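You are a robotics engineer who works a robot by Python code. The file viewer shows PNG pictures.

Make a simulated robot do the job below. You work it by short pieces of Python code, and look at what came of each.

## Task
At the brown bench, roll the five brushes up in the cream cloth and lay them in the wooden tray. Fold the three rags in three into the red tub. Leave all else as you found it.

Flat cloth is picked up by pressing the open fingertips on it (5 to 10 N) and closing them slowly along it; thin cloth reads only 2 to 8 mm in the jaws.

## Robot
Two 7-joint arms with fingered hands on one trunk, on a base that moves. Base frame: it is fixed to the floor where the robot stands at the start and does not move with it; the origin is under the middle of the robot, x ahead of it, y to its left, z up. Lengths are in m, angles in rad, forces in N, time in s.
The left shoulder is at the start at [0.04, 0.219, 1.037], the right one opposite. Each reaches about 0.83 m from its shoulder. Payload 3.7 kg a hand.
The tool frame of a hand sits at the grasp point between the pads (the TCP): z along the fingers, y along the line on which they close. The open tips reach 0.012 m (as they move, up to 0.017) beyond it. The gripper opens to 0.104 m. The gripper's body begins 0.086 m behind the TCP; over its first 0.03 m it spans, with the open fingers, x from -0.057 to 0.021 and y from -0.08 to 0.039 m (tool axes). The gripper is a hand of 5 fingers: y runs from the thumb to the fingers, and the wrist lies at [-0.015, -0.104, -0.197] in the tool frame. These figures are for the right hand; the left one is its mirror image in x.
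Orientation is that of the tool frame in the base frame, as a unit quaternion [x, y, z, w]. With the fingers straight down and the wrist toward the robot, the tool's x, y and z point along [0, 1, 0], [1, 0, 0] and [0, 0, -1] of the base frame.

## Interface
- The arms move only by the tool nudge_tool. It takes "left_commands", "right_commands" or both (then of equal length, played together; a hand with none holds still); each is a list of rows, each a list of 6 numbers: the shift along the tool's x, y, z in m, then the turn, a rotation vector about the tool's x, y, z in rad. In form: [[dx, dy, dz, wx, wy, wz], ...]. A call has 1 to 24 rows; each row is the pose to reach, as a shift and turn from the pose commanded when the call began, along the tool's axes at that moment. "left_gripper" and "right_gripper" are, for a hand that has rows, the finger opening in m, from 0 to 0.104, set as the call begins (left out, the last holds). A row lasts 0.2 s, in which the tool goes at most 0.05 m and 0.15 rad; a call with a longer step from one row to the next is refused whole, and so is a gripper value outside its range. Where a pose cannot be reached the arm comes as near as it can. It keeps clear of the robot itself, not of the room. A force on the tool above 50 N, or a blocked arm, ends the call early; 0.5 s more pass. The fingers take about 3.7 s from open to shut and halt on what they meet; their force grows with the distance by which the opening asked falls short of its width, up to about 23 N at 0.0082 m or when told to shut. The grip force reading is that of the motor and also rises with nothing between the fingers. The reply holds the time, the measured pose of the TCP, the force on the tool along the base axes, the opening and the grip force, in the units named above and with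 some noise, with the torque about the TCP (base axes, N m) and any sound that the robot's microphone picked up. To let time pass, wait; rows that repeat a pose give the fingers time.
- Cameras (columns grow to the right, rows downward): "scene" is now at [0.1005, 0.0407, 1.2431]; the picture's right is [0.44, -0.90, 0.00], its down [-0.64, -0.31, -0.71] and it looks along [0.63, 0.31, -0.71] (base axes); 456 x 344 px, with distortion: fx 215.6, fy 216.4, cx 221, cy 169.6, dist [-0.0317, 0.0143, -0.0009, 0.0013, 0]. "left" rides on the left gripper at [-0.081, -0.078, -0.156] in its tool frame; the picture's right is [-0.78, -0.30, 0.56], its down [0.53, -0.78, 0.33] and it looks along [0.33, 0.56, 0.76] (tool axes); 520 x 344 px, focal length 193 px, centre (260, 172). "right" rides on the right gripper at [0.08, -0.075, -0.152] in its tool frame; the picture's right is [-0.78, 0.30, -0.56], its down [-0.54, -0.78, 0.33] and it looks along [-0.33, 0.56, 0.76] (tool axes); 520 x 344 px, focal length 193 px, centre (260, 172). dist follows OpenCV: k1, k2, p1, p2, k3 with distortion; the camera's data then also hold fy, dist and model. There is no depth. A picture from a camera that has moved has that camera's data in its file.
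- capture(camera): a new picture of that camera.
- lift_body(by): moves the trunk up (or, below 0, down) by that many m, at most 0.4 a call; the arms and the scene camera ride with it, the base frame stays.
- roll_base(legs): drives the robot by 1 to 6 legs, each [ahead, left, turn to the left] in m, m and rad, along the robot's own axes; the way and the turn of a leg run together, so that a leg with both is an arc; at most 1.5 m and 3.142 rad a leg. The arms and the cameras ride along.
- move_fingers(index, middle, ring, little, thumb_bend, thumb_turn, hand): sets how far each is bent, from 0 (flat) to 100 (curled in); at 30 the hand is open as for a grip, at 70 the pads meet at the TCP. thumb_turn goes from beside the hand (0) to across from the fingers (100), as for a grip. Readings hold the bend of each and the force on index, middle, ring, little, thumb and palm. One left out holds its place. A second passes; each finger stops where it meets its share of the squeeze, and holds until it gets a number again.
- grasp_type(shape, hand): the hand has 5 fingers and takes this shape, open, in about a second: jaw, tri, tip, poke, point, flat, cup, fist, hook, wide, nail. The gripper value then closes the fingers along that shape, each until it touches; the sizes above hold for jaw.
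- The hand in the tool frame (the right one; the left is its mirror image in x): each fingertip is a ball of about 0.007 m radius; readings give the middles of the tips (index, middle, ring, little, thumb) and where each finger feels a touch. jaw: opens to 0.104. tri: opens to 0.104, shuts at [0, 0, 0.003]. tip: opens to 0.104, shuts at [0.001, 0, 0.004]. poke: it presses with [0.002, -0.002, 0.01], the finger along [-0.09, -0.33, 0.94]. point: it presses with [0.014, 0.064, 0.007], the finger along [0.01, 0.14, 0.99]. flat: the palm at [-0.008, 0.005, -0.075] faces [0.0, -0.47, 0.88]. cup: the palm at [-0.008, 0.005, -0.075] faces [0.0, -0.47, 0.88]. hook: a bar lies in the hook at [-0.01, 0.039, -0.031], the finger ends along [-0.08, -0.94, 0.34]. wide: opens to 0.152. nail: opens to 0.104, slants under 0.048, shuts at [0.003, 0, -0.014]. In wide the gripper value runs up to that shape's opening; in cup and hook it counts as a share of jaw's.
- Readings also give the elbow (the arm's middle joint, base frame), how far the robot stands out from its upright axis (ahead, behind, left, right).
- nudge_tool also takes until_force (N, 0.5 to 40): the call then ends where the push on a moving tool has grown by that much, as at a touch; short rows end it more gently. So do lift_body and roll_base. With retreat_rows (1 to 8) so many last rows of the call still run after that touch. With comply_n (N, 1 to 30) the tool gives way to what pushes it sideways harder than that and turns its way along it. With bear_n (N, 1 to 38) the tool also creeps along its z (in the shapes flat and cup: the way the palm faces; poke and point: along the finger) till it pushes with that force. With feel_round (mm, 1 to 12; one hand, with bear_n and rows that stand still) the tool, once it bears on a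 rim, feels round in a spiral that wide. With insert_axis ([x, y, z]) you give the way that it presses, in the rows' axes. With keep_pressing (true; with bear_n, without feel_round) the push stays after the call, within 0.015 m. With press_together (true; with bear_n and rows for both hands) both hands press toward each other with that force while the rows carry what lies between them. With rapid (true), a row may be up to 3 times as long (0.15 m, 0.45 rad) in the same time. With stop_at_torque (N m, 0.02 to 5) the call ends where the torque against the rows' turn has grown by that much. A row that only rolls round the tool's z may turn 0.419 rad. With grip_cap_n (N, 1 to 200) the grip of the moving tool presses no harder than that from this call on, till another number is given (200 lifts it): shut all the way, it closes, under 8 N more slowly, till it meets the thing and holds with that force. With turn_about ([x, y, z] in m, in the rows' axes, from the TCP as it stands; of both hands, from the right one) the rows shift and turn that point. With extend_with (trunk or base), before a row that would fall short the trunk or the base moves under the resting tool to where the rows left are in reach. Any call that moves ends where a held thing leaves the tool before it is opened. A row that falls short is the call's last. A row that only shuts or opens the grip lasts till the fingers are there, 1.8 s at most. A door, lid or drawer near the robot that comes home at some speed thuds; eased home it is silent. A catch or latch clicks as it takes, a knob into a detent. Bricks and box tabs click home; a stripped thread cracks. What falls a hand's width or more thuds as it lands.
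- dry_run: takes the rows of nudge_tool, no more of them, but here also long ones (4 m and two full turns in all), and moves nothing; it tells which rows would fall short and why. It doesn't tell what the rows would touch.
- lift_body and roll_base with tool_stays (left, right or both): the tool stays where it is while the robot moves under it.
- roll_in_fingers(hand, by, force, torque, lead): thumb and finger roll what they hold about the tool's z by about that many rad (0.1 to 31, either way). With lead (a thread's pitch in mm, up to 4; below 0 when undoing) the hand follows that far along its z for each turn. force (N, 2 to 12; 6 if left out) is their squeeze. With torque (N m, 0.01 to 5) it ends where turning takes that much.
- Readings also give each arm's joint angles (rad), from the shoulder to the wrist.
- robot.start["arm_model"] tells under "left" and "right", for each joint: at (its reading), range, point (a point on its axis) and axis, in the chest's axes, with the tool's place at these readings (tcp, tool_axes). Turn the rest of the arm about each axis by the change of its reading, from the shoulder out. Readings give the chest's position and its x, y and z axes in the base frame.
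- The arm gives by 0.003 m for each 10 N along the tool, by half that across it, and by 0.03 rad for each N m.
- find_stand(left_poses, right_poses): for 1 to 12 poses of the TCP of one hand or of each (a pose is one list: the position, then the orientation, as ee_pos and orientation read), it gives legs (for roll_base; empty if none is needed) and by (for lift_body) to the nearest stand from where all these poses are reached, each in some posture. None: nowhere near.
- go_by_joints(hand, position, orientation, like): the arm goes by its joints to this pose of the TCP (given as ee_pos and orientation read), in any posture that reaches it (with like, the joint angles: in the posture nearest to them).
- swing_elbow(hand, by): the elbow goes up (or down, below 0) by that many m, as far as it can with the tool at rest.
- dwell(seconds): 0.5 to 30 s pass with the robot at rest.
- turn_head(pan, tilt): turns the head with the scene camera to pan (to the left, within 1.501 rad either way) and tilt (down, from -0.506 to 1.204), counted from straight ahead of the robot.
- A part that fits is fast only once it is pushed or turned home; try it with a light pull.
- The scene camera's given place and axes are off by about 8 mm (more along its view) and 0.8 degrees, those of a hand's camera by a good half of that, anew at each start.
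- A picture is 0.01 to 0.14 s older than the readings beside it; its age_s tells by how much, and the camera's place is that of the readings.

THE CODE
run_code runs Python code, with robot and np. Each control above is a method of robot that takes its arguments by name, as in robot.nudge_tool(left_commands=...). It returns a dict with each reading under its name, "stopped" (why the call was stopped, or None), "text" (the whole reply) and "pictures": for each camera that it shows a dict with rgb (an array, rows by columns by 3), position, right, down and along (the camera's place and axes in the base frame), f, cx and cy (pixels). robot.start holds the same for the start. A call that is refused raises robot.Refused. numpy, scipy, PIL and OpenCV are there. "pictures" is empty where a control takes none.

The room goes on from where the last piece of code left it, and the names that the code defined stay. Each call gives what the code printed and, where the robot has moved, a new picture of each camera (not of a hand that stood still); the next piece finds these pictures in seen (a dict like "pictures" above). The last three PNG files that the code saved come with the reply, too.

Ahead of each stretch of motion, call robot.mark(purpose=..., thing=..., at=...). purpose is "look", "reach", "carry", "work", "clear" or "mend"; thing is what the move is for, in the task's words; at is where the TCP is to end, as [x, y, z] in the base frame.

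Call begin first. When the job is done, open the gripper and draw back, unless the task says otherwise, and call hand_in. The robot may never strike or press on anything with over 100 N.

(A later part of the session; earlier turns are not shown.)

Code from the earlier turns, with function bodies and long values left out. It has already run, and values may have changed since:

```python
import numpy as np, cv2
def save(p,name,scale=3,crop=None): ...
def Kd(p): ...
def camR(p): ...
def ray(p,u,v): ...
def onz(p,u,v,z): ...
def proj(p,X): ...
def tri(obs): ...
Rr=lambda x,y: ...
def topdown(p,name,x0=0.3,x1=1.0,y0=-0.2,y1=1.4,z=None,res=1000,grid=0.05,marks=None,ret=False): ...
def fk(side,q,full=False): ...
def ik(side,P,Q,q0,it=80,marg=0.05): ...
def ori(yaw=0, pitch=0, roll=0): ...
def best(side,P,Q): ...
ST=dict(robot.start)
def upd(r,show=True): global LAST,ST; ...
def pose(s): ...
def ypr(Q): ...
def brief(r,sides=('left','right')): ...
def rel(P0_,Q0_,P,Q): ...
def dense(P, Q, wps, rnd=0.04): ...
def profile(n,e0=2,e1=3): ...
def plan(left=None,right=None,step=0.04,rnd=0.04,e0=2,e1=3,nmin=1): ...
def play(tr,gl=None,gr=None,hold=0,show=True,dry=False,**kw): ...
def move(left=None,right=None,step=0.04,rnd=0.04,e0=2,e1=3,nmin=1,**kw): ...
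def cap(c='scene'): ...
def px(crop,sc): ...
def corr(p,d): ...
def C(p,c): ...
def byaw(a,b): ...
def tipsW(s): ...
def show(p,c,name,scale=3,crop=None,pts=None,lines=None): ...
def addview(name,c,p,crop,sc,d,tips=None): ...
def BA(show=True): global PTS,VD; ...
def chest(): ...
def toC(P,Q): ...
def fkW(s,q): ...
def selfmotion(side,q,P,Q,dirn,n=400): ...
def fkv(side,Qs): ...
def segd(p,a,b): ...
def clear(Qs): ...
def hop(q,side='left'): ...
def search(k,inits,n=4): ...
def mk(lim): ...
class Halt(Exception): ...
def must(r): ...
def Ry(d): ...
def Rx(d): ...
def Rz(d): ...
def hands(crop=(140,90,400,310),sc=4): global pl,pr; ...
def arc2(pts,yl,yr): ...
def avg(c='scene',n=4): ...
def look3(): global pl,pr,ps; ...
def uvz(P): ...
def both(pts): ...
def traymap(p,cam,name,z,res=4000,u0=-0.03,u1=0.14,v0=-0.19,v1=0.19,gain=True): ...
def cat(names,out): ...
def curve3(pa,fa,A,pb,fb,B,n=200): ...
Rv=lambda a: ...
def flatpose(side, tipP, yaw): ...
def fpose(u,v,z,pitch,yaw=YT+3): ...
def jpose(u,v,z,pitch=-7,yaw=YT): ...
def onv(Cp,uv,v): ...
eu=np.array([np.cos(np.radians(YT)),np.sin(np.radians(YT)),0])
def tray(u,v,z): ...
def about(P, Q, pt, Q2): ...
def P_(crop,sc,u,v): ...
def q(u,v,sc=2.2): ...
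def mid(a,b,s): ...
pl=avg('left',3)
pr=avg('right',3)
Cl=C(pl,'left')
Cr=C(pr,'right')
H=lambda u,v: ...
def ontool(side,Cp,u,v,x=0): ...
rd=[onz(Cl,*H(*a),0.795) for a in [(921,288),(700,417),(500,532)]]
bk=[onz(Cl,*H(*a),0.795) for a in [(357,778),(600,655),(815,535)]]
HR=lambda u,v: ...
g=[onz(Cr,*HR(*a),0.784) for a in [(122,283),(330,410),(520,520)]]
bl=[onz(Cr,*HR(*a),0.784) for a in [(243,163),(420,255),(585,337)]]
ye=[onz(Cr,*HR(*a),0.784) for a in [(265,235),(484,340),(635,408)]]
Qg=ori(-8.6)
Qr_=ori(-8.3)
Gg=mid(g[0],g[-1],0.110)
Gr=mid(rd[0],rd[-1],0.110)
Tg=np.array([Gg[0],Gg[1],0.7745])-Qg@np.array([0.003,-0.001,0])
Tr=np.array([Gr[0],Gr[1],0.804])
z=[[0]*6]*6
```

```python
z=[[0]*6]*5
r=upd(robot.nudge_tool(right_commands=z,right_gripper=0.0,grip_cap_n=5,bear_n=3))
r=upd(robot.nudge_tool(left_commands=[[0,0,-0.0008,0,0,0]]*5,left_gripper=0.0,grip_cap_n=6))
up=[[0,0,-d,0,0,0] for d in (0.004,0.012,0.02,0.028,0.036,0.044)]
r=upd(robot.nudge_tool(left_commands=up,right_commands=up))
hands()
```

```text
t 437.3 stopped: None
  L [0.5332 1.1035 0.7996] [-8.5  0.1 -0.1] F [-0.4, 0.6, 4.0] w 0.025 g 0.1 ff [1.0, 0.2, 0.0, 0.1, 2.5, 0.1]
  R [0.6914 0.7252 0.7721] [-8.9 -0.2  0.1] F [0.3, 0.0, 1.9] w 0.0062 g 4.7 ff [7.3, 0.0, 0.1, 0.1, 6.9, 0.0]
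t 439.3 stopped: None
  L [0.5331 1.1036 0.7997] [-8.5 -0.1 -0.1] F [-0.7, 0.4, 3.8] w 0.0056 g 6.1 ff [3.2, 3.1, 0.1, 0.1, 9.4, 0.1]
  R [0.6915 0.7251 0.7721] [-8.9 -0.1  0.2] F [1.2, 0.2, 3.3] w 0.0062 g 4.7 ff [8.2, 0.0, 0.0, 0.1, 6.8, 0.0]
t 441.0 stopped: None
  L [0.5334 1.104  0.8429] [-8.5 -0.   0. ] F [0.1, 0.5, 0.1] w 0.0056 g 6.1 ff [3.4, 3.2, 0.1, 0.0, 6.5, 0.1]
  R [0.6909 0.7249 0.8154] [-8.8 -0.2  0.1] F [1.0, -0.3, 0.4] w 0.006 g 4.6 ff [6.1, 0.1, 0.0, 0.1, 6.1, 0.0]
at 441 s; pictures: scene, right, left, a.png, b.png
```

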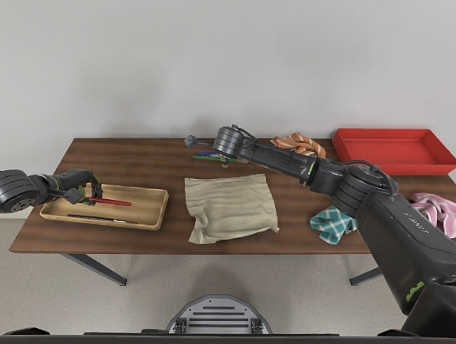

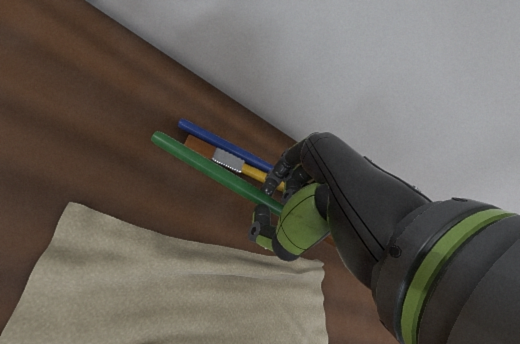

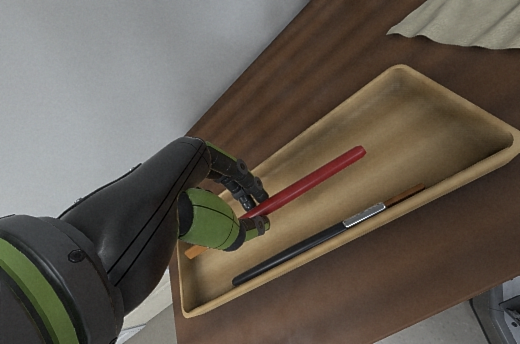

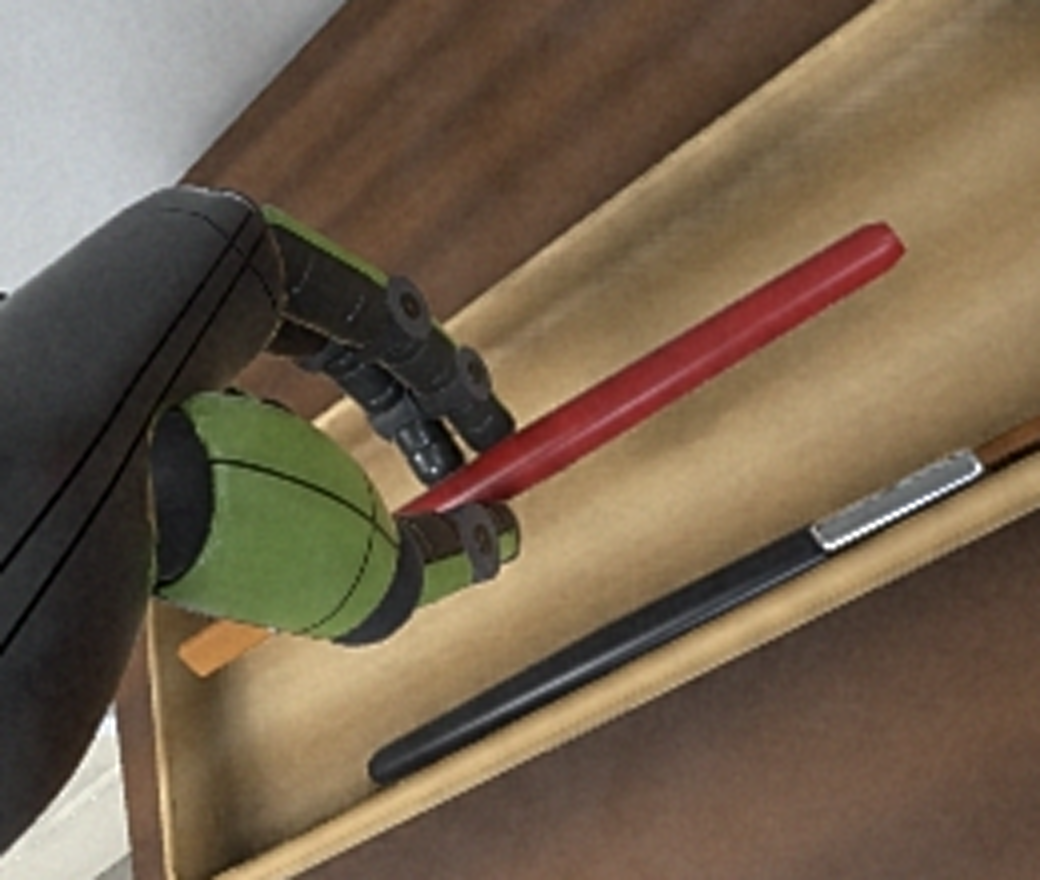

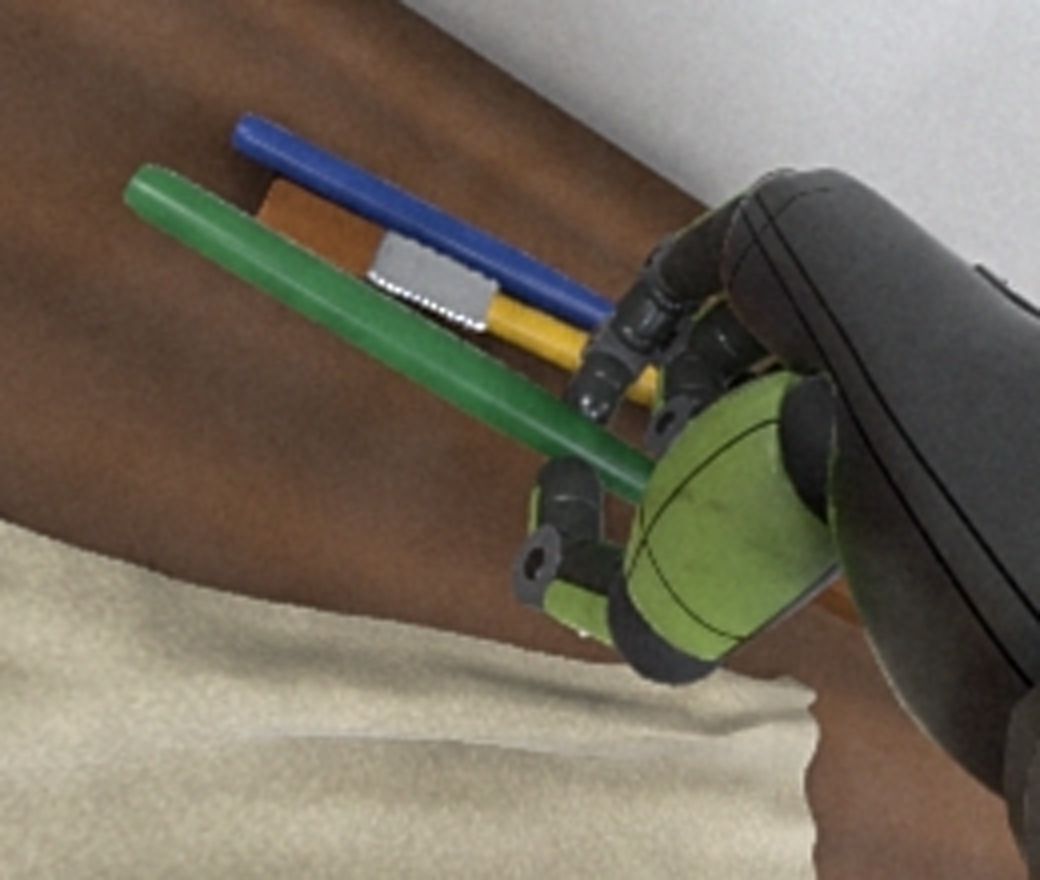

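```python
pl=avg('left',3);pr=avg('right',3);Cl=C(pl,'left');Cr=C(pr,'right')
def width(Cp,Hf,a,b,z):
    m=((a[0]+b[0])/2,(a[1]+b[1])/2)
    X=onz(Cp,*Hf(*m),z); A=onz(Cp,*Hf(*a),z);B=onz(Cp,*Hf(*b),z)
    return X,A,B
for side,Cp,Hf,pairs,z in [('right',Cr,HR,[((420,305),(393,357)),((520,367),(497,414)),((190,178),(163,222))],0.8154+0.0135),('left',Cl,H,[((660,335),(685,383)),((560,395),(583,448))],0.843-0.003)]:
    o=np.array(Cp['position'])
    for a,b in pairs:
        X,A,B=width(Cp,Hf,a,b,z)
        ax=pose(side)[1][:,0]
        ra=A-o;rb=B-o;rx=X-o
        ra-=ax*(ra@ax);rb-=ax*(rb@ax);rx-=ax*(rx@ax)
        ang=np.arccos(ra@rb/np.linalg.norm(ra)/np.linalg.norm(rb))
        print(side,X,ang*np.linalg.norm(rx))
print(tipsW('left'),tipsW('right'))
print('green end',onz(Cr,*HR(128,180),0.829),'red end',onz(Cl,*H(897,236),0.840),'red tip',onz(Cl,*H(188,662),0.840))
```

```text
right [0.6971 0.7778 0.8289] 0.012619661840720919
right [0.694  0.7507 0.8289] 0.011890221192883996
right [0.7024 0.829  0.8289] 0.00992093769306924
left [0.5242 1.0463 0.84  ] 0.011755925450546791
left [0.5281 1.0735 0.84  ] 0.013124743665981813
[[0.5419 1.094  0.8393]
 [0.5443 1.1109 0.8394]
 [0.5336 1.1297 0.9088]
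 [0.5344 1.1417 0.9133]
 [0.5191 1.1063 0.838 ]] [[0.6994 0.7267 0.8284]
 [0.6877 0.7174 0.8726]
 [0.6829 0.7008 0.8784]
 [0.6796 0.6892 0.8841]
 [0.677  0.7301 0.8295]]
green end [0.7019 0.8377 0.829 ] red end [0.5142 0.997  0.84  ] red tip [0.5468 1.2104 0.84  ]
at 441 s; pictures: none, as the robot has not moved
```

```python
PY=5.0;en=np.array([np.cos(np.radians(PY)),np.sin(np.radians(PY)),0]);ea=np.array([-en[1],en[0],0])
PC=np.array([0.523,0.712,0])
P,Q=pose('right')
gc=mid(np.array([0.7019,0.8377,0.829]),np.array([0.694,0.7507,0.829]),0.110)
gdir=np.degrees(np.arctan2(-(0.7019-0.694),0.8377-0.7507)); print(gc,gdir)
offg=Q.T@(gc-P); dyaw=-8.8-gdir
Qg=ori(PY+dyaw*0.7); Tg=PC+en*0.0135-Qg@offg; Tg[2]=0.7775
robot.mark(purpose='mend',thing='green brush',at=Tg.tolist())
Pl,Ql=pose('left')
r=move(right=[(np.array([Tg[0]+0.01,Tg[1],0.815]),Qg),(Tg,Qg)],left=[(Pl+[0,-0.02,0.025],Ql),(np.array([0.52,1.01,0.87]),ori(0))],step=0.025,rnd=0.025,e0=2,e1=4)
hands()
```

```text
[0.692  0.7282 0.829 ] -5.188490905941064
t 443.3 stopped: None
  L [0.5202 1.0103 0.8702] [ 0.  -0.4 -0.1] F [0.0, 0.6, 0.2] w 0.0048 g 5.9 ff [3.5, 3.0, 0.0, 0.1, 6.4, 0.0]
  R [0.5369 0.7094 0.777 ] [ 2.4 -0.  -0.2] F [0.9, -0.2, 0.6] w 0.007 g 5.1 ff [5.8, 0.1, 0.0, 0.0, 5.7, 0.0]
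at 443 s; pictures: scene, right, left, a.png, b.png
```

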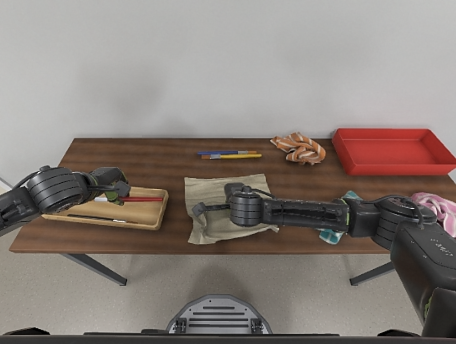

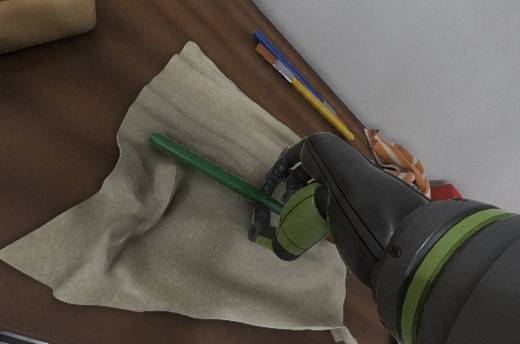

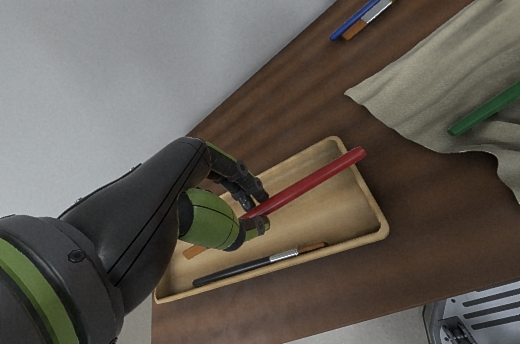

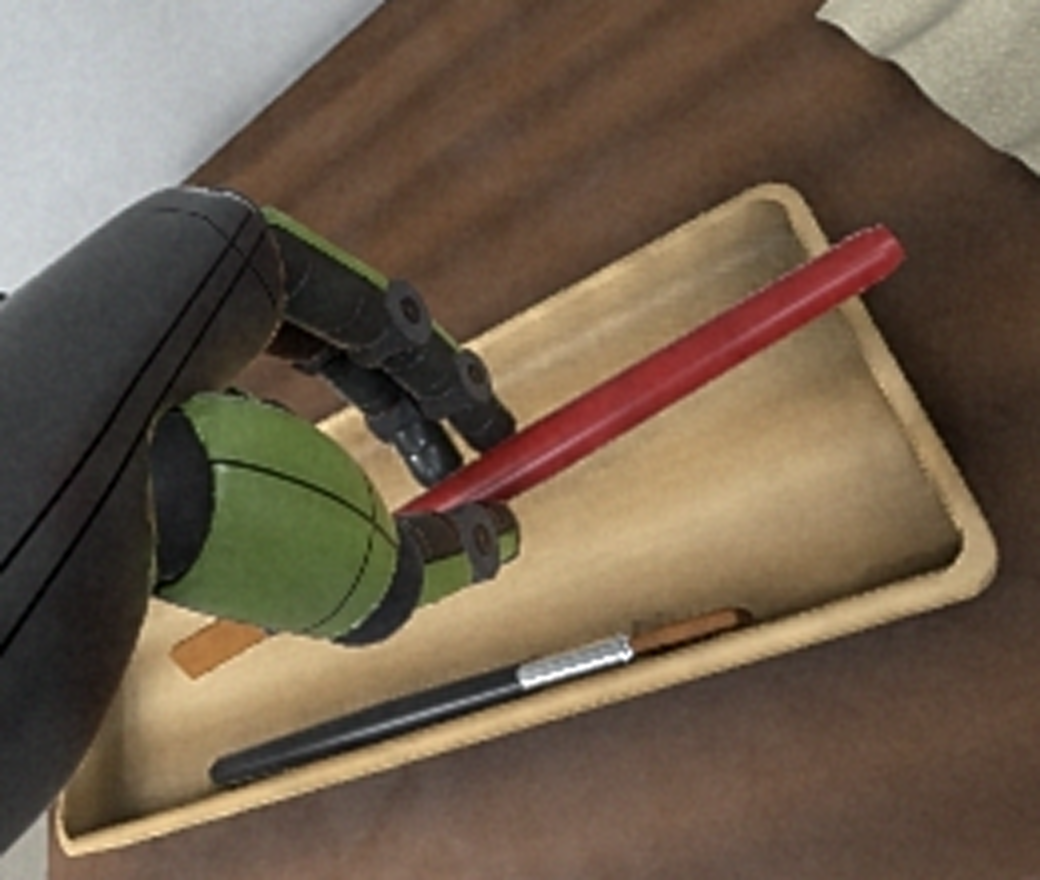

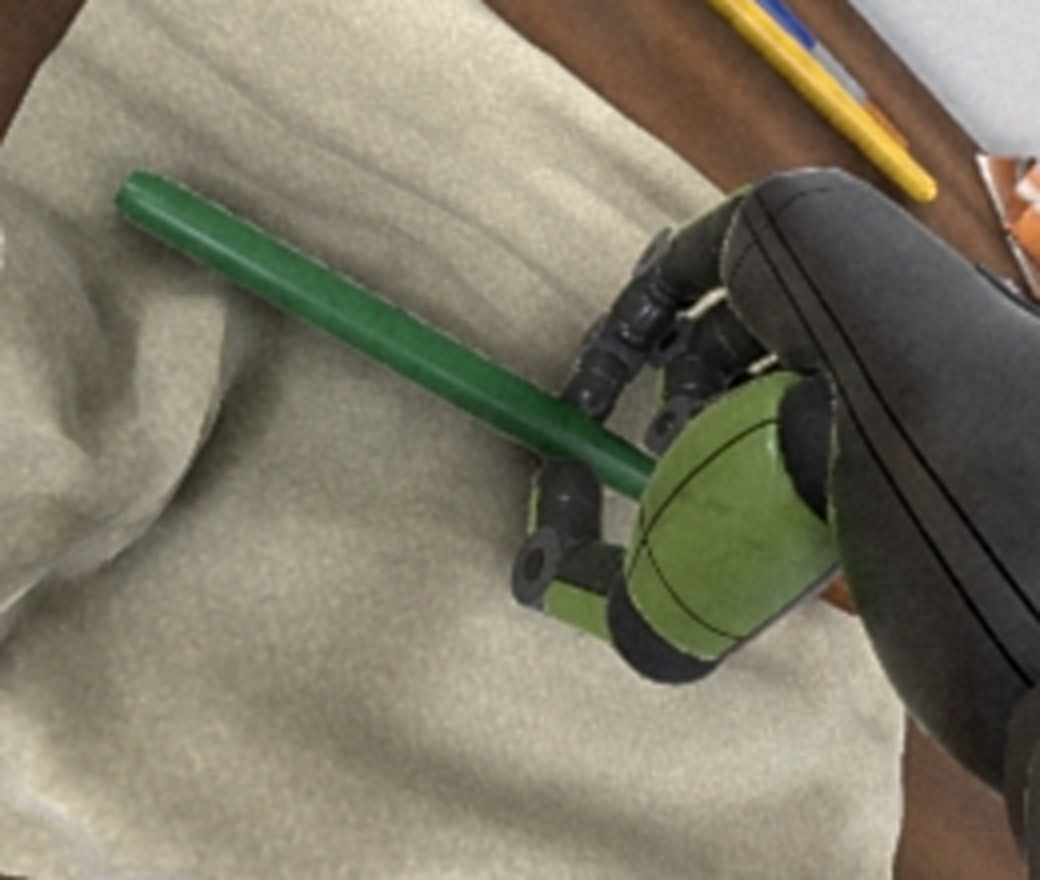

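```python
P,Q=pose('right')
r=move(right=[(P,Q)],gr=0.028,nmin=1,hold=3)
Gy=np.array([0.7398,0.708,0.784])
robot.mark(purpose='mend',thing='yellow brush',at=[0.735,0.705,0.78])
r=move(right=[(P+[0,0,0.035],Q),(np.array([0.728,0.705,0.812]),ori(1.5))],step=0.03,rnd=0.02,e0=1,e1=3)
p=avg('scene',4);Cs=C(p,'scene')
hands()
```

```text
t 445.0 stopped: None
  R [0.5369 0.7093 0.7769] [ 2.4 -0.  -0.2] F [0.8, -0.5, 0.5] w 0.0276 g 0.0 ff [0.1, 0.0, 0.0, 0.0, 0.1, 0.1]
t 447.4 stopped: None
  R [0.7279 0.7051 0.8132] [ 1.8  0.1 -0.2] F [0.7, 0.0, 0.6] w 0.0276 g 0.0 ff [0.0, 0.0, 0.1, 0.0, 0.0, 0.0]
at 447 s; pictures: scene, right, a.png, b.png
```

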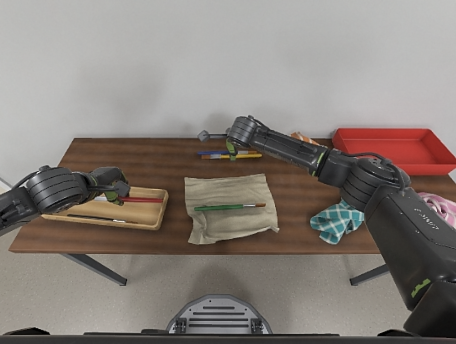

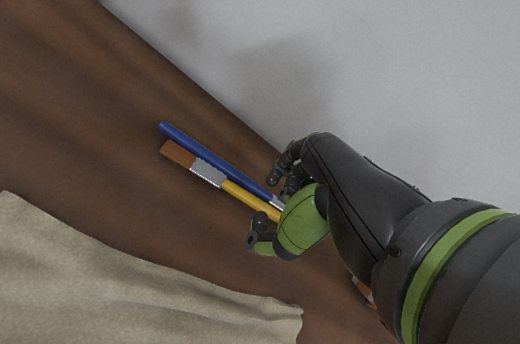

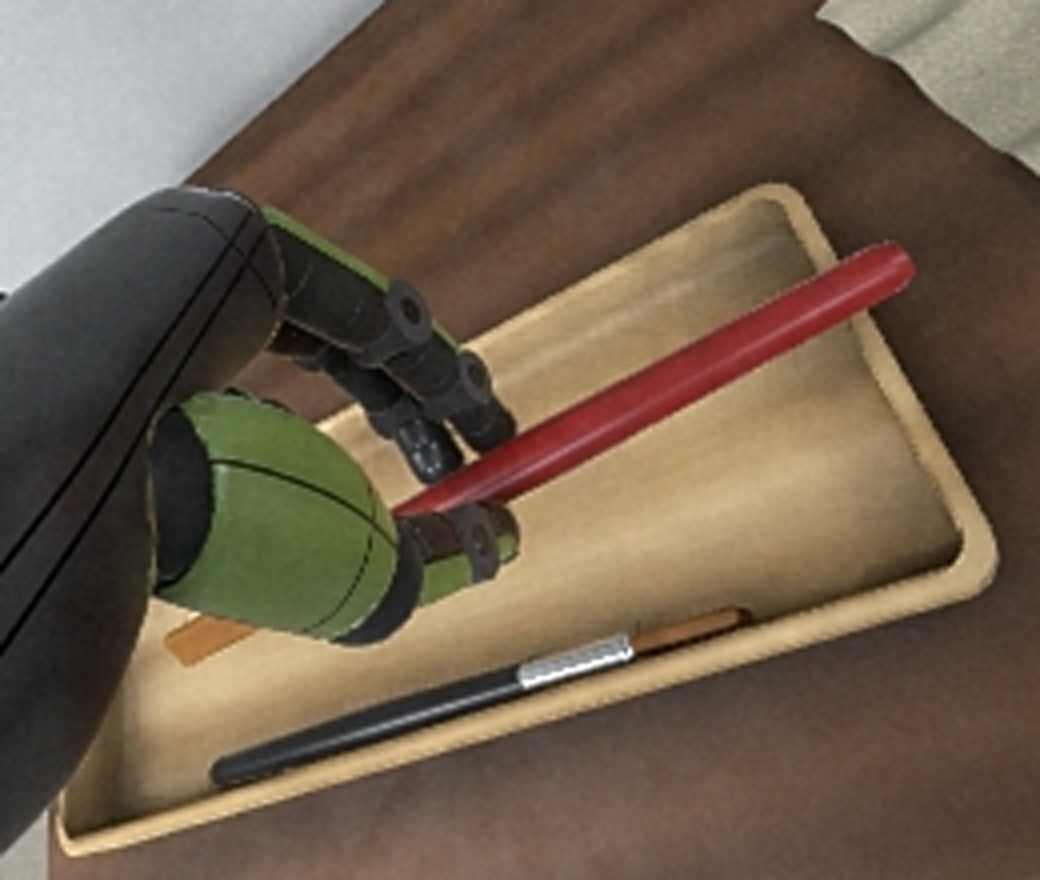

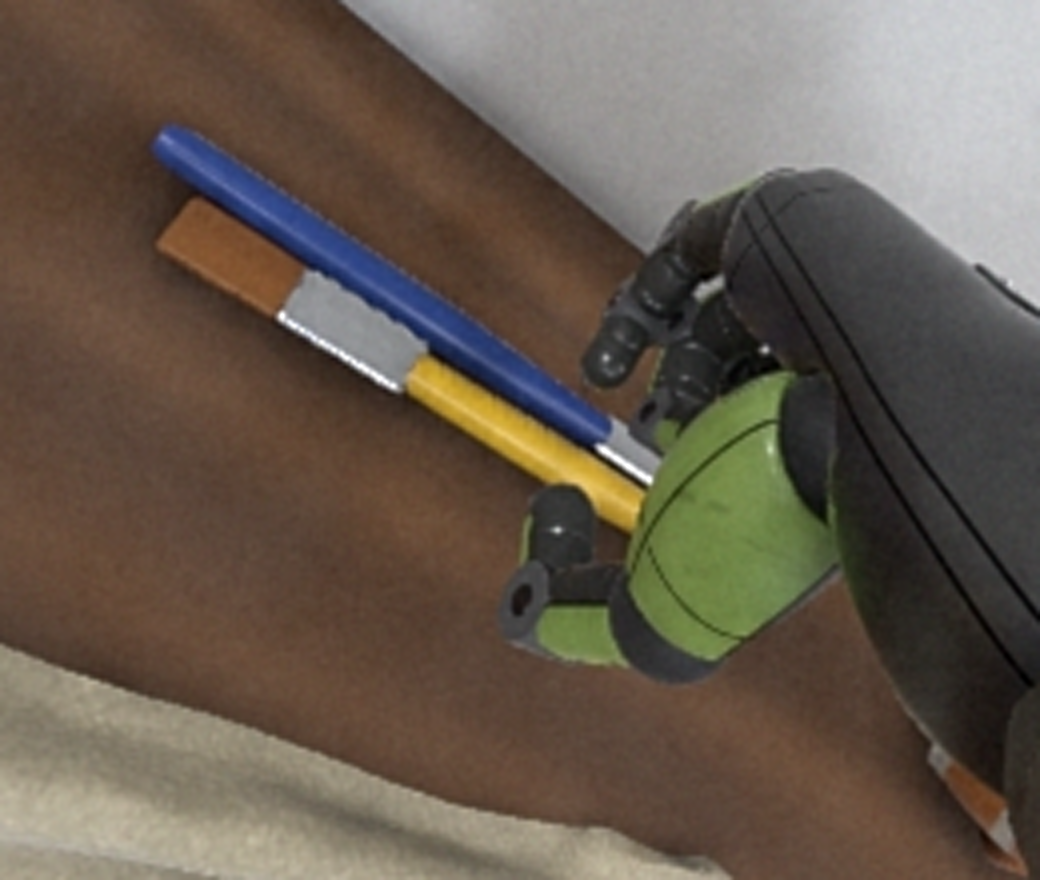

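```python
robot.mark(purpose='mend',thing='red brush',at=[0.508,0.71,0.798])
W=[(np.array([0.51,0.80,0.865]),ori(5)),(np.array([0.508,0.708,0.828]),ori(6.5))]
d=play(plan(left=W,step=0.035),dry=True)
if 'every row' in d['text']:
    r=move(left=W,step=0.035,rnd=0.04)
    pl=avg('left',3);Cl=C(pl,'left');show(pl,'left','a.png',scale=4,crop=(140,80,420,320))
    print(tipsW('left'))
```

```text
11 rows; dry: every row is in reach
left fingertips at the last pose, as now bent (base frame): [[0.521, 0.7, 0.825], [0.519, 0.717, 0.825], [0.503, 0.732, 0.895], [0.5, 0.744, 0.9], [0.496, 0.706, 0.825]]
t 450.7 stopped: None
  L [0.5106 0.7078 0.8289] [ 6.5 -0.  -0.2] F [0.1, 0.6, 0.2] w 0.0048 g 6.0 ff [3.6, 3.1, 0.0, 0.0, 6.8, 0.0]
[[0.5212 0.6999 0.8249]
 [0.5197 0.7171 0.8241]
 [0.5041 0.7328 0.8947]
 [0.5018 0.7446 0.8992]
 [0.4962 0.7063 0.824 ]]
at 451 s; pictures: scene, left, a.png
```

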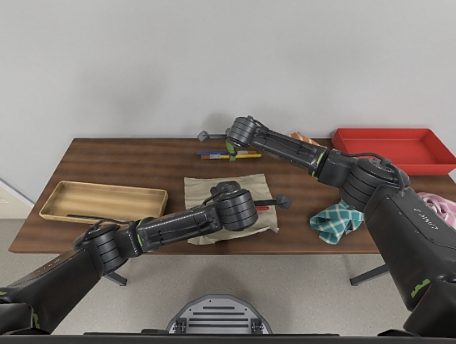

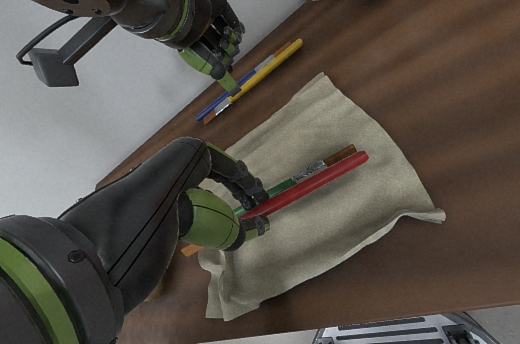

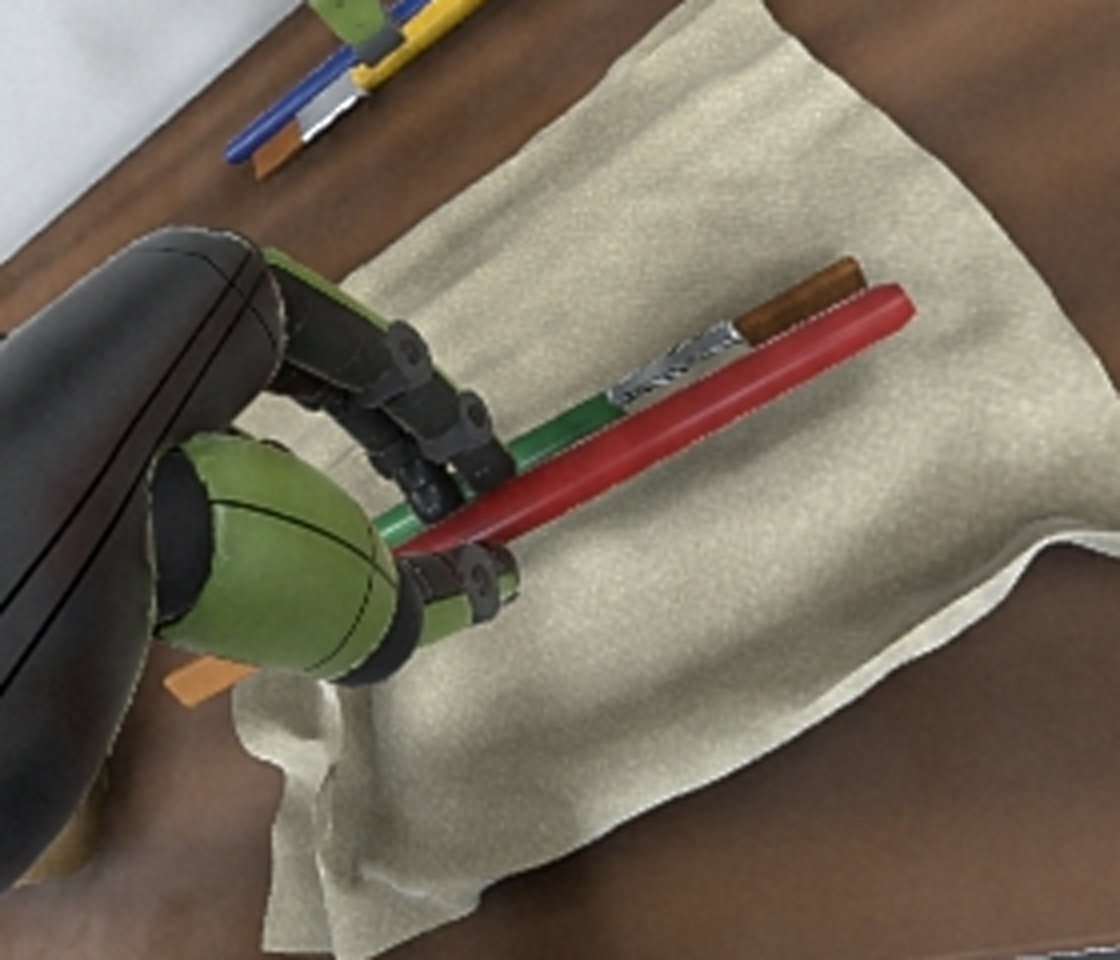

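```python
H2=lambda u,v:(140+u/4-.5,80+v/4-.5)
gL=[onz(Cl,*H2(*a),0.791) for a in [(855,272),(615,412),(395,525)]]
print(np.round(gL,4), np.degrees(np.arctan2(gL[0][0]-gL[2][0],gL[2][1]-gL[0][1])))
P,Q=pose('left')
e=onz(Cl,*H2(907,297),0.815); c=onz(Cl,*H2(490,517),0.826); t=onz(Cl,*H2(178,692),0.837)
print(e,c,t,np.degrees(np.arctan2(e[0]-t[0],t[1]-e[1])))
```

```text
[[0.5429 0.6038 0.791 ]
 [0.5372 0.6743 0.791 ]
 [0.5353 0.7563 0.791 ]] 2.8864880704706257
[0.5196 0.5989 0.815 ] [0.509  0.7013 0.826 ] [0.4957 0.8034 0.837 ] 6.657659272260592
at 451 s; pictures: none, as the robot has not moved
```

```python
T=np.array([0.5105,0.712,0.7975])
r=move(left=[(T+[0,0,0.012],ori(3)),(T,ori(3))],step=0.008,rnd=0.005,e0=1,e1=2)
pl=avg('left',3);Cl=C(pl,'left');show(pl,'left','a.png',scale=4,crop=(140,80,420,320))
```

```text
t 452.1 stopped: None
  L [0.5104 0.7118 0.7991] [ 3.4  0.6 -0. ] F [-0.1, 1.3, 3.9] w 0.0042 g 5.9 ff [3.6, 6.9, 0.0, 0.1, 7.0, 0.1]
at 452 s; pictures: scene, left, a.png
```

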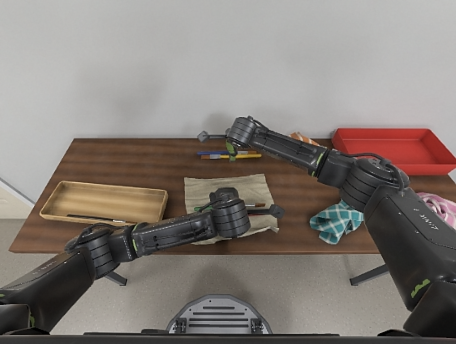

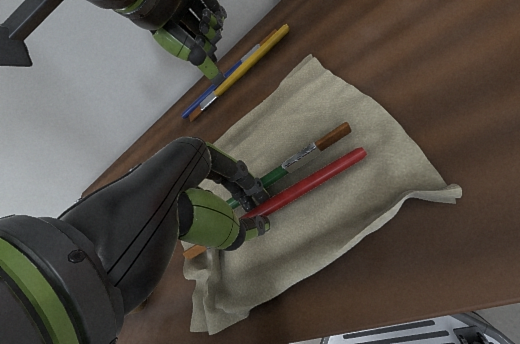

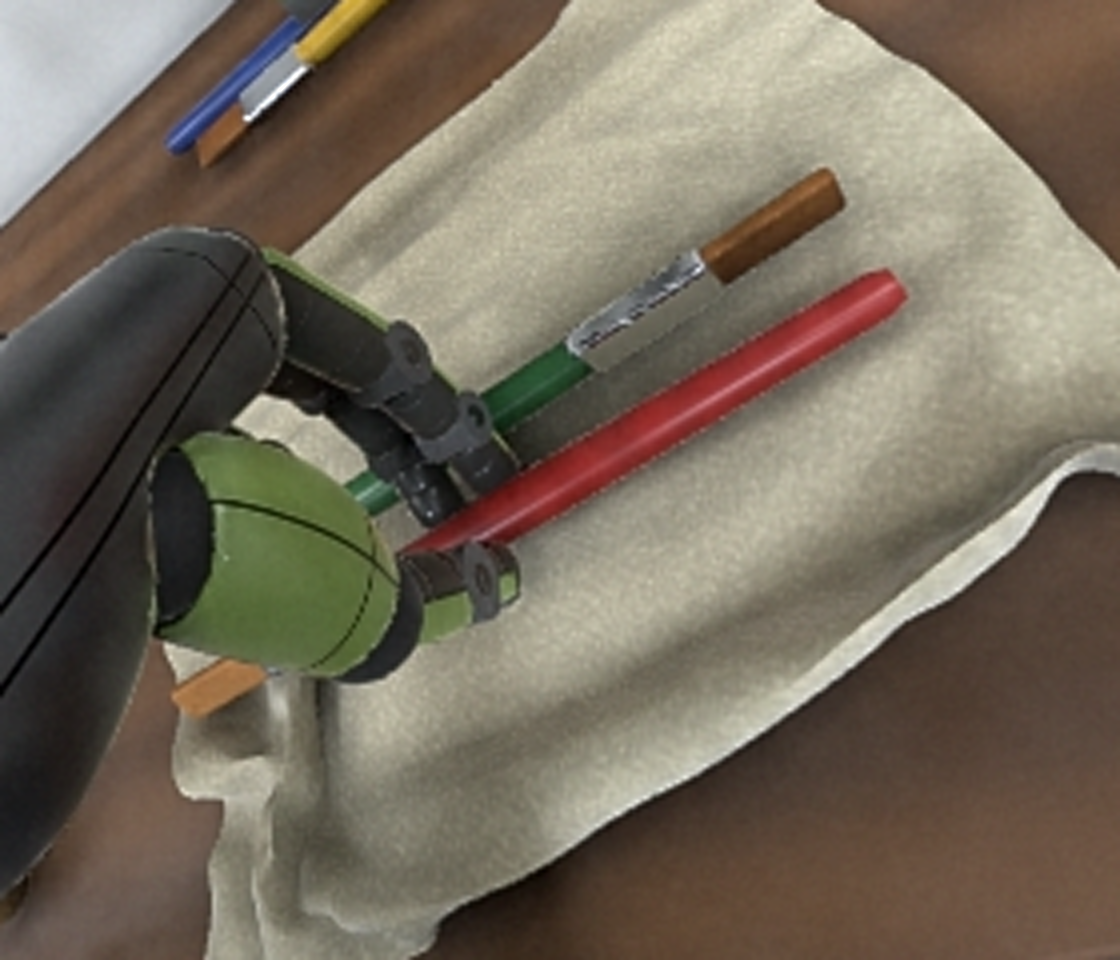

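```python
rows=[[0,0,-0.003,0,0,0],[0,-0.001,-0.0035,0,0,0],[0,-0.003,-0.004,0,0,0],[0,-0.004,-0.005,0,0,0]]
r=upd(robot.nudge_tool(left_commands=rows,left_gripper=0.017))
P,Q=pose('left')
B=tray(0.008,-0.010,0.80)
robot.mark(purpose='mend',thing='black brush',at=B.tolist())
Qb=ori(-6.5)
T=B-Qb[:,1]*0.037; T[2]=0.845
r=move(left=[(P+[0,0,0.03],Q)],step=0.015,e0=1,e1=0)
r=move(left=[(np.array([0.49,0.80,0.865]),ori(0)),(T+[0,-0.06,0.015],Qb),(T,Qb)],step=0.04,rnd=0.04,gl=0.06,e0=1)
p=avg('scene',4);Cs=C(p,'scene')
topdown(Cs,'t.png',0.38,0.85,0.5,1.0,z=0.79,res=2200)
pl=avg('left',3);Cl=C(pl,'left');show(pl,'left','a.png',scale=4,crop=(140,80,420,320))
print(tipsW('left'),[uvz(x) for x in tipsW('left')[[0,1,4]]])
```

```text
t 453.5 stopped: None
  L [0.5066 0.7118 0.8025] [ 3.4  0.3 -0. ] F [0.2, 0.7, 0.3] w 0.016 g 0.1 ff [0.0, 0.0, 0.0, 0.0, 0.0, 0.0]
  R [0.7278 0.7048 0.8126] [ 1.8  0.1 -0.1] F [1.0, 0.0, 0.5] w 0.0276 g 0.1 ff [0.0, 0.0, 0.0, 0.0, 0.0, 0.0]
t 454.5 stopped: None
  L [0.5059 0.7118 0.8329] [ 3.4  0.3 -0. ] F [0.2, 0.6, 0.5] w 0.016 g 0.1 ff [0.1, 0.1, 0.1, 0.1, 0.0, 0.1]
t 457.2 stopped: None
  L [0.4555 1.0932 0.8444] [-6.5 -0.1  0.1] F [0.1, 0.5, 0.2] w 0.06 g 0.0 ff [0.1, 0.0, 0.0, 0.1, 0.1, 0.1]
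[[0.491  1.0807 0.8401]
 [0.4941 1.0978 0.8393]
 [0.4514 1.1191 0.8996]
 [0.4514 1.13   0.9062]
 [0.4178 1.0976 0.8418]] [array([ 0.0088, -0.0165,  0.8401]), array([0.01  , 0.0008, 0.8393]), array([-0.0659, -0.0072,  0.8418])]
at 457 s; pictures: scene, left, t.png, a.png
```

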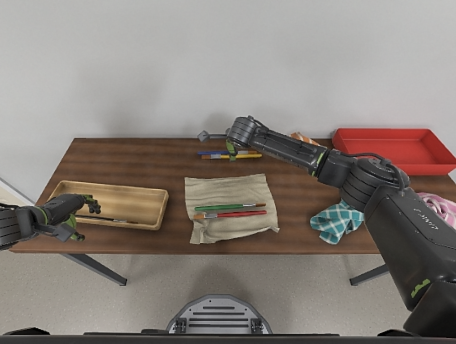

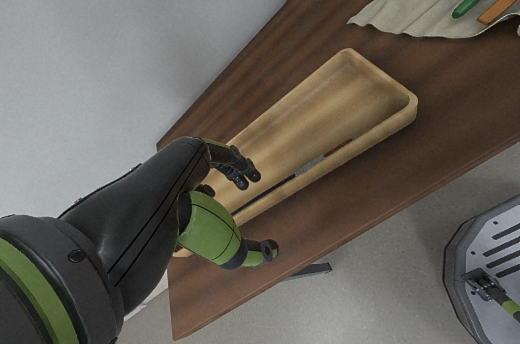

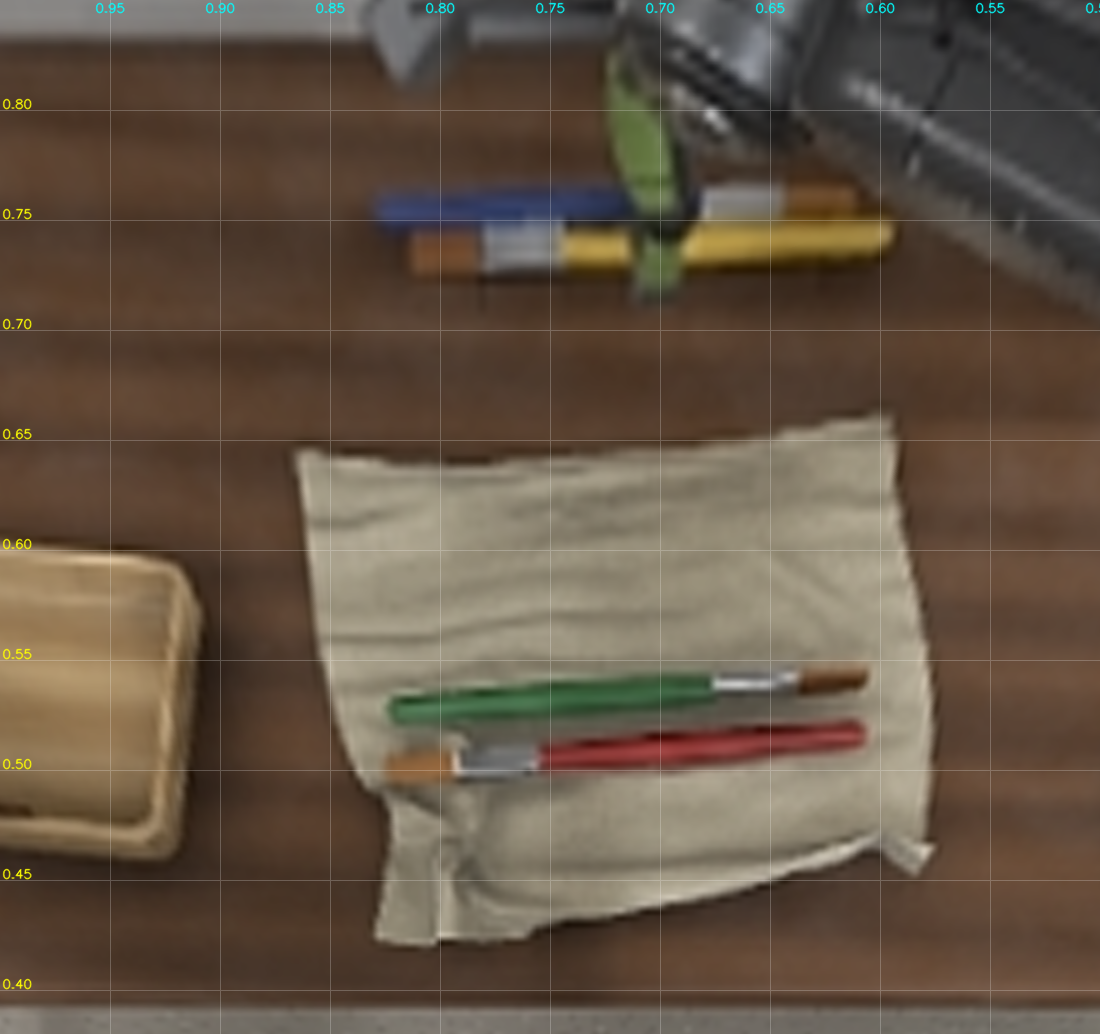

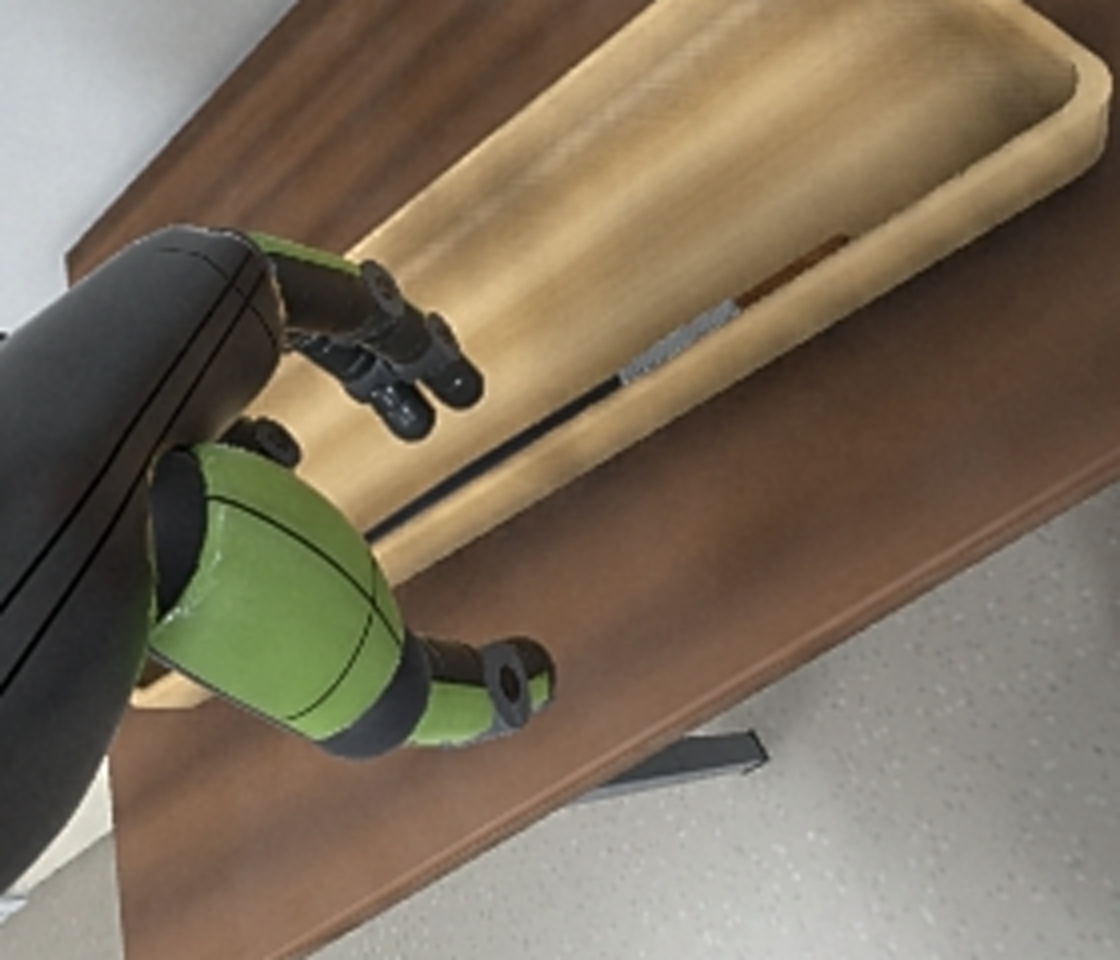

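```python
print([np.round(uvz(onz(Cl,*H2(*a),0.809)),4) for a in [(375,542),(620,385),(740,312),(850,238),(1050,110)]])
P,Q=pose('left')
T=P-eu*0.0025; T[2]=0.8165
r=move(left=[(T+[0,0,0.012],Q),(T,Q)],step=0.008,rnd=0.003,e0=1,e1=2)
r=upd(robot.nudge_tool(left_commands=[[0]*6]*5,bear_n=2))
print([uvz(x) for x in tipsW('left')[[0,1,4]]],ST.get('left_touch'))
pl=avg('left',3);Cl=C(pl,'left');show(pl,'left','a.png',scale=4,crop=(140,80,420,320))
```

```text
[array([0.0003, 0.045 , 0.809 ]), array([-0.0004, -0.0496,  0.809 ]), array([-0.0017, -0.0871,  0.809 ]), array([-0.001 , -0.1187,  0.809 ]), array([-0.0014, -0.1678,  0.809 ])]
t 459.2 stopped: None
  L [0.4532 1.0919 0.8172] [-6.5 -0.2 -0. ] F [0.3, 0.5, 0.5] w 0.06 g 0.1 ff [0.0, 0.1, 0.0, 0.0, 0.0, 0.0]
t 460.5 stopped: None
  L [0.4535 1.0915 0.8144] [-6.5 -0.2 -0. ] F [0.3, 0.5, 0.2] w 0.06 g 0.0 ff [0.0, 0.0, 0.0, 0.1, 0.1, 0.0]
  R [0.7276 0.706  0.8123] [ 1.8  0.1 -0.2] F [1.0, -0.4, 0.7] w 0.0276 g 0.0 ff [0.0, 0.0, 0.1, 0.0, 0.0, 0.1]
[array([ 0.0069, -0.0184,  0.8101]), array([ 0.0082, -0.0011,  0.8092]), array([-0.0677, -0.0091,  0.8118])] [[-0.009, 0.0043, 0.0049], [0.0088, 0.0095, 0.0041], None, None, [-0.0002, -0.0095, 0.0046]]
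at 461 s; pictures: scene, left, a.png
```

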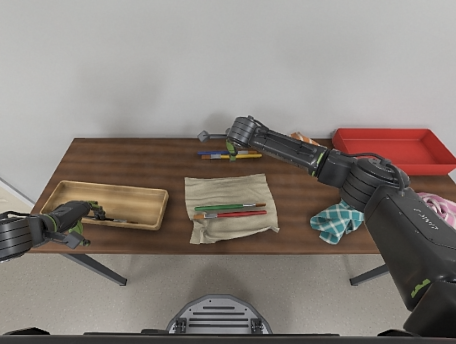

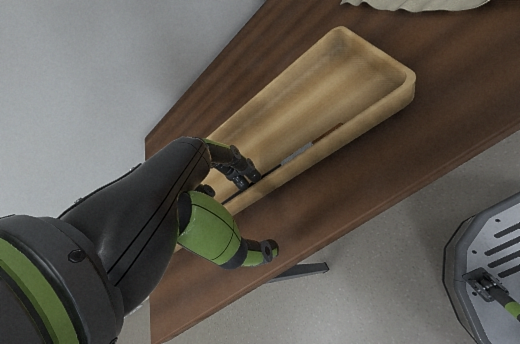

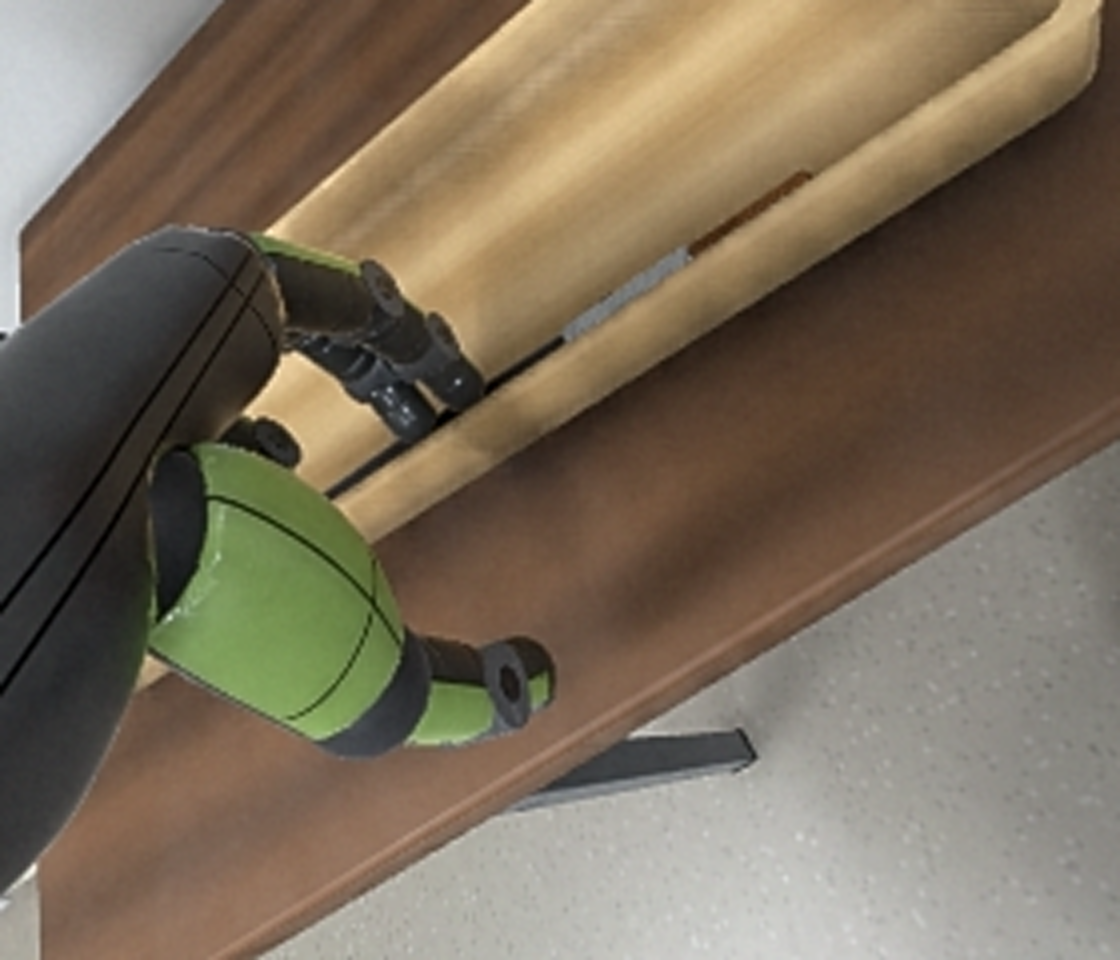

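```python
r=upd(robot.nudge_tool(left_commands=[[0,0,0.0012,0,0,0]]*5,bear_n=2))
rows=[[0,0.0018*(i+1),0,0,0,0] for i in range(9)]
r=upd(robot.nudge_tool(left_commands=rows,bear_n=2))
print([uvz(x) for x in tipsW('left')[[0,1,4]]])
pl=avg('left',3);Cl=C(pl,'left');show(pl,'left','a.png',scale=4,crop=(140,80,420,320))
```

```text
t 461.9 stopped: None
  L [0.4536 1.0914 0.8134] [-6.6  0.2  0. ] F [0.3, 0.3, 3.0] w 0.06 g 0.0 ff [0.1, 2.1, 0.0, 0.1, 0.1, 0.1]
  R [0.7275 0.706  0.8124] [ 1.8  0.1 -0.2] F [1.0, -0.3, 0.9] w 0.0276 g 0.0 ff [0.0, 0.1, 0.1, 0.0, 0.0, 0.1]
t 464.2 stopped: None
  L [0.4694 1.0895 0.8106] [-6.6 -0.2 -0. ] F [0.3, 0.5, 0.7] w 0.0612 g 0.1 ff [0.0, 0.3, 0.1, 0.0, 0.1, 0.1]
  R [0.7276 0.7059 0.8123] [ 1.8  0.1 -0.2] F [0.8, -0.3, 0.6] w 0.0276 g 0.1 ff [0.0, 0.0, 0.1, 0.0, 0.0, 0.1]
[array([ 0.0229, -0.0188,  0.8063]), array([ 0.0242, -0.0016,  0.8054]), array([-0.0517, -0.0094,  0.808 ])]
at 464 s; pictures: scene, left, a.png
```

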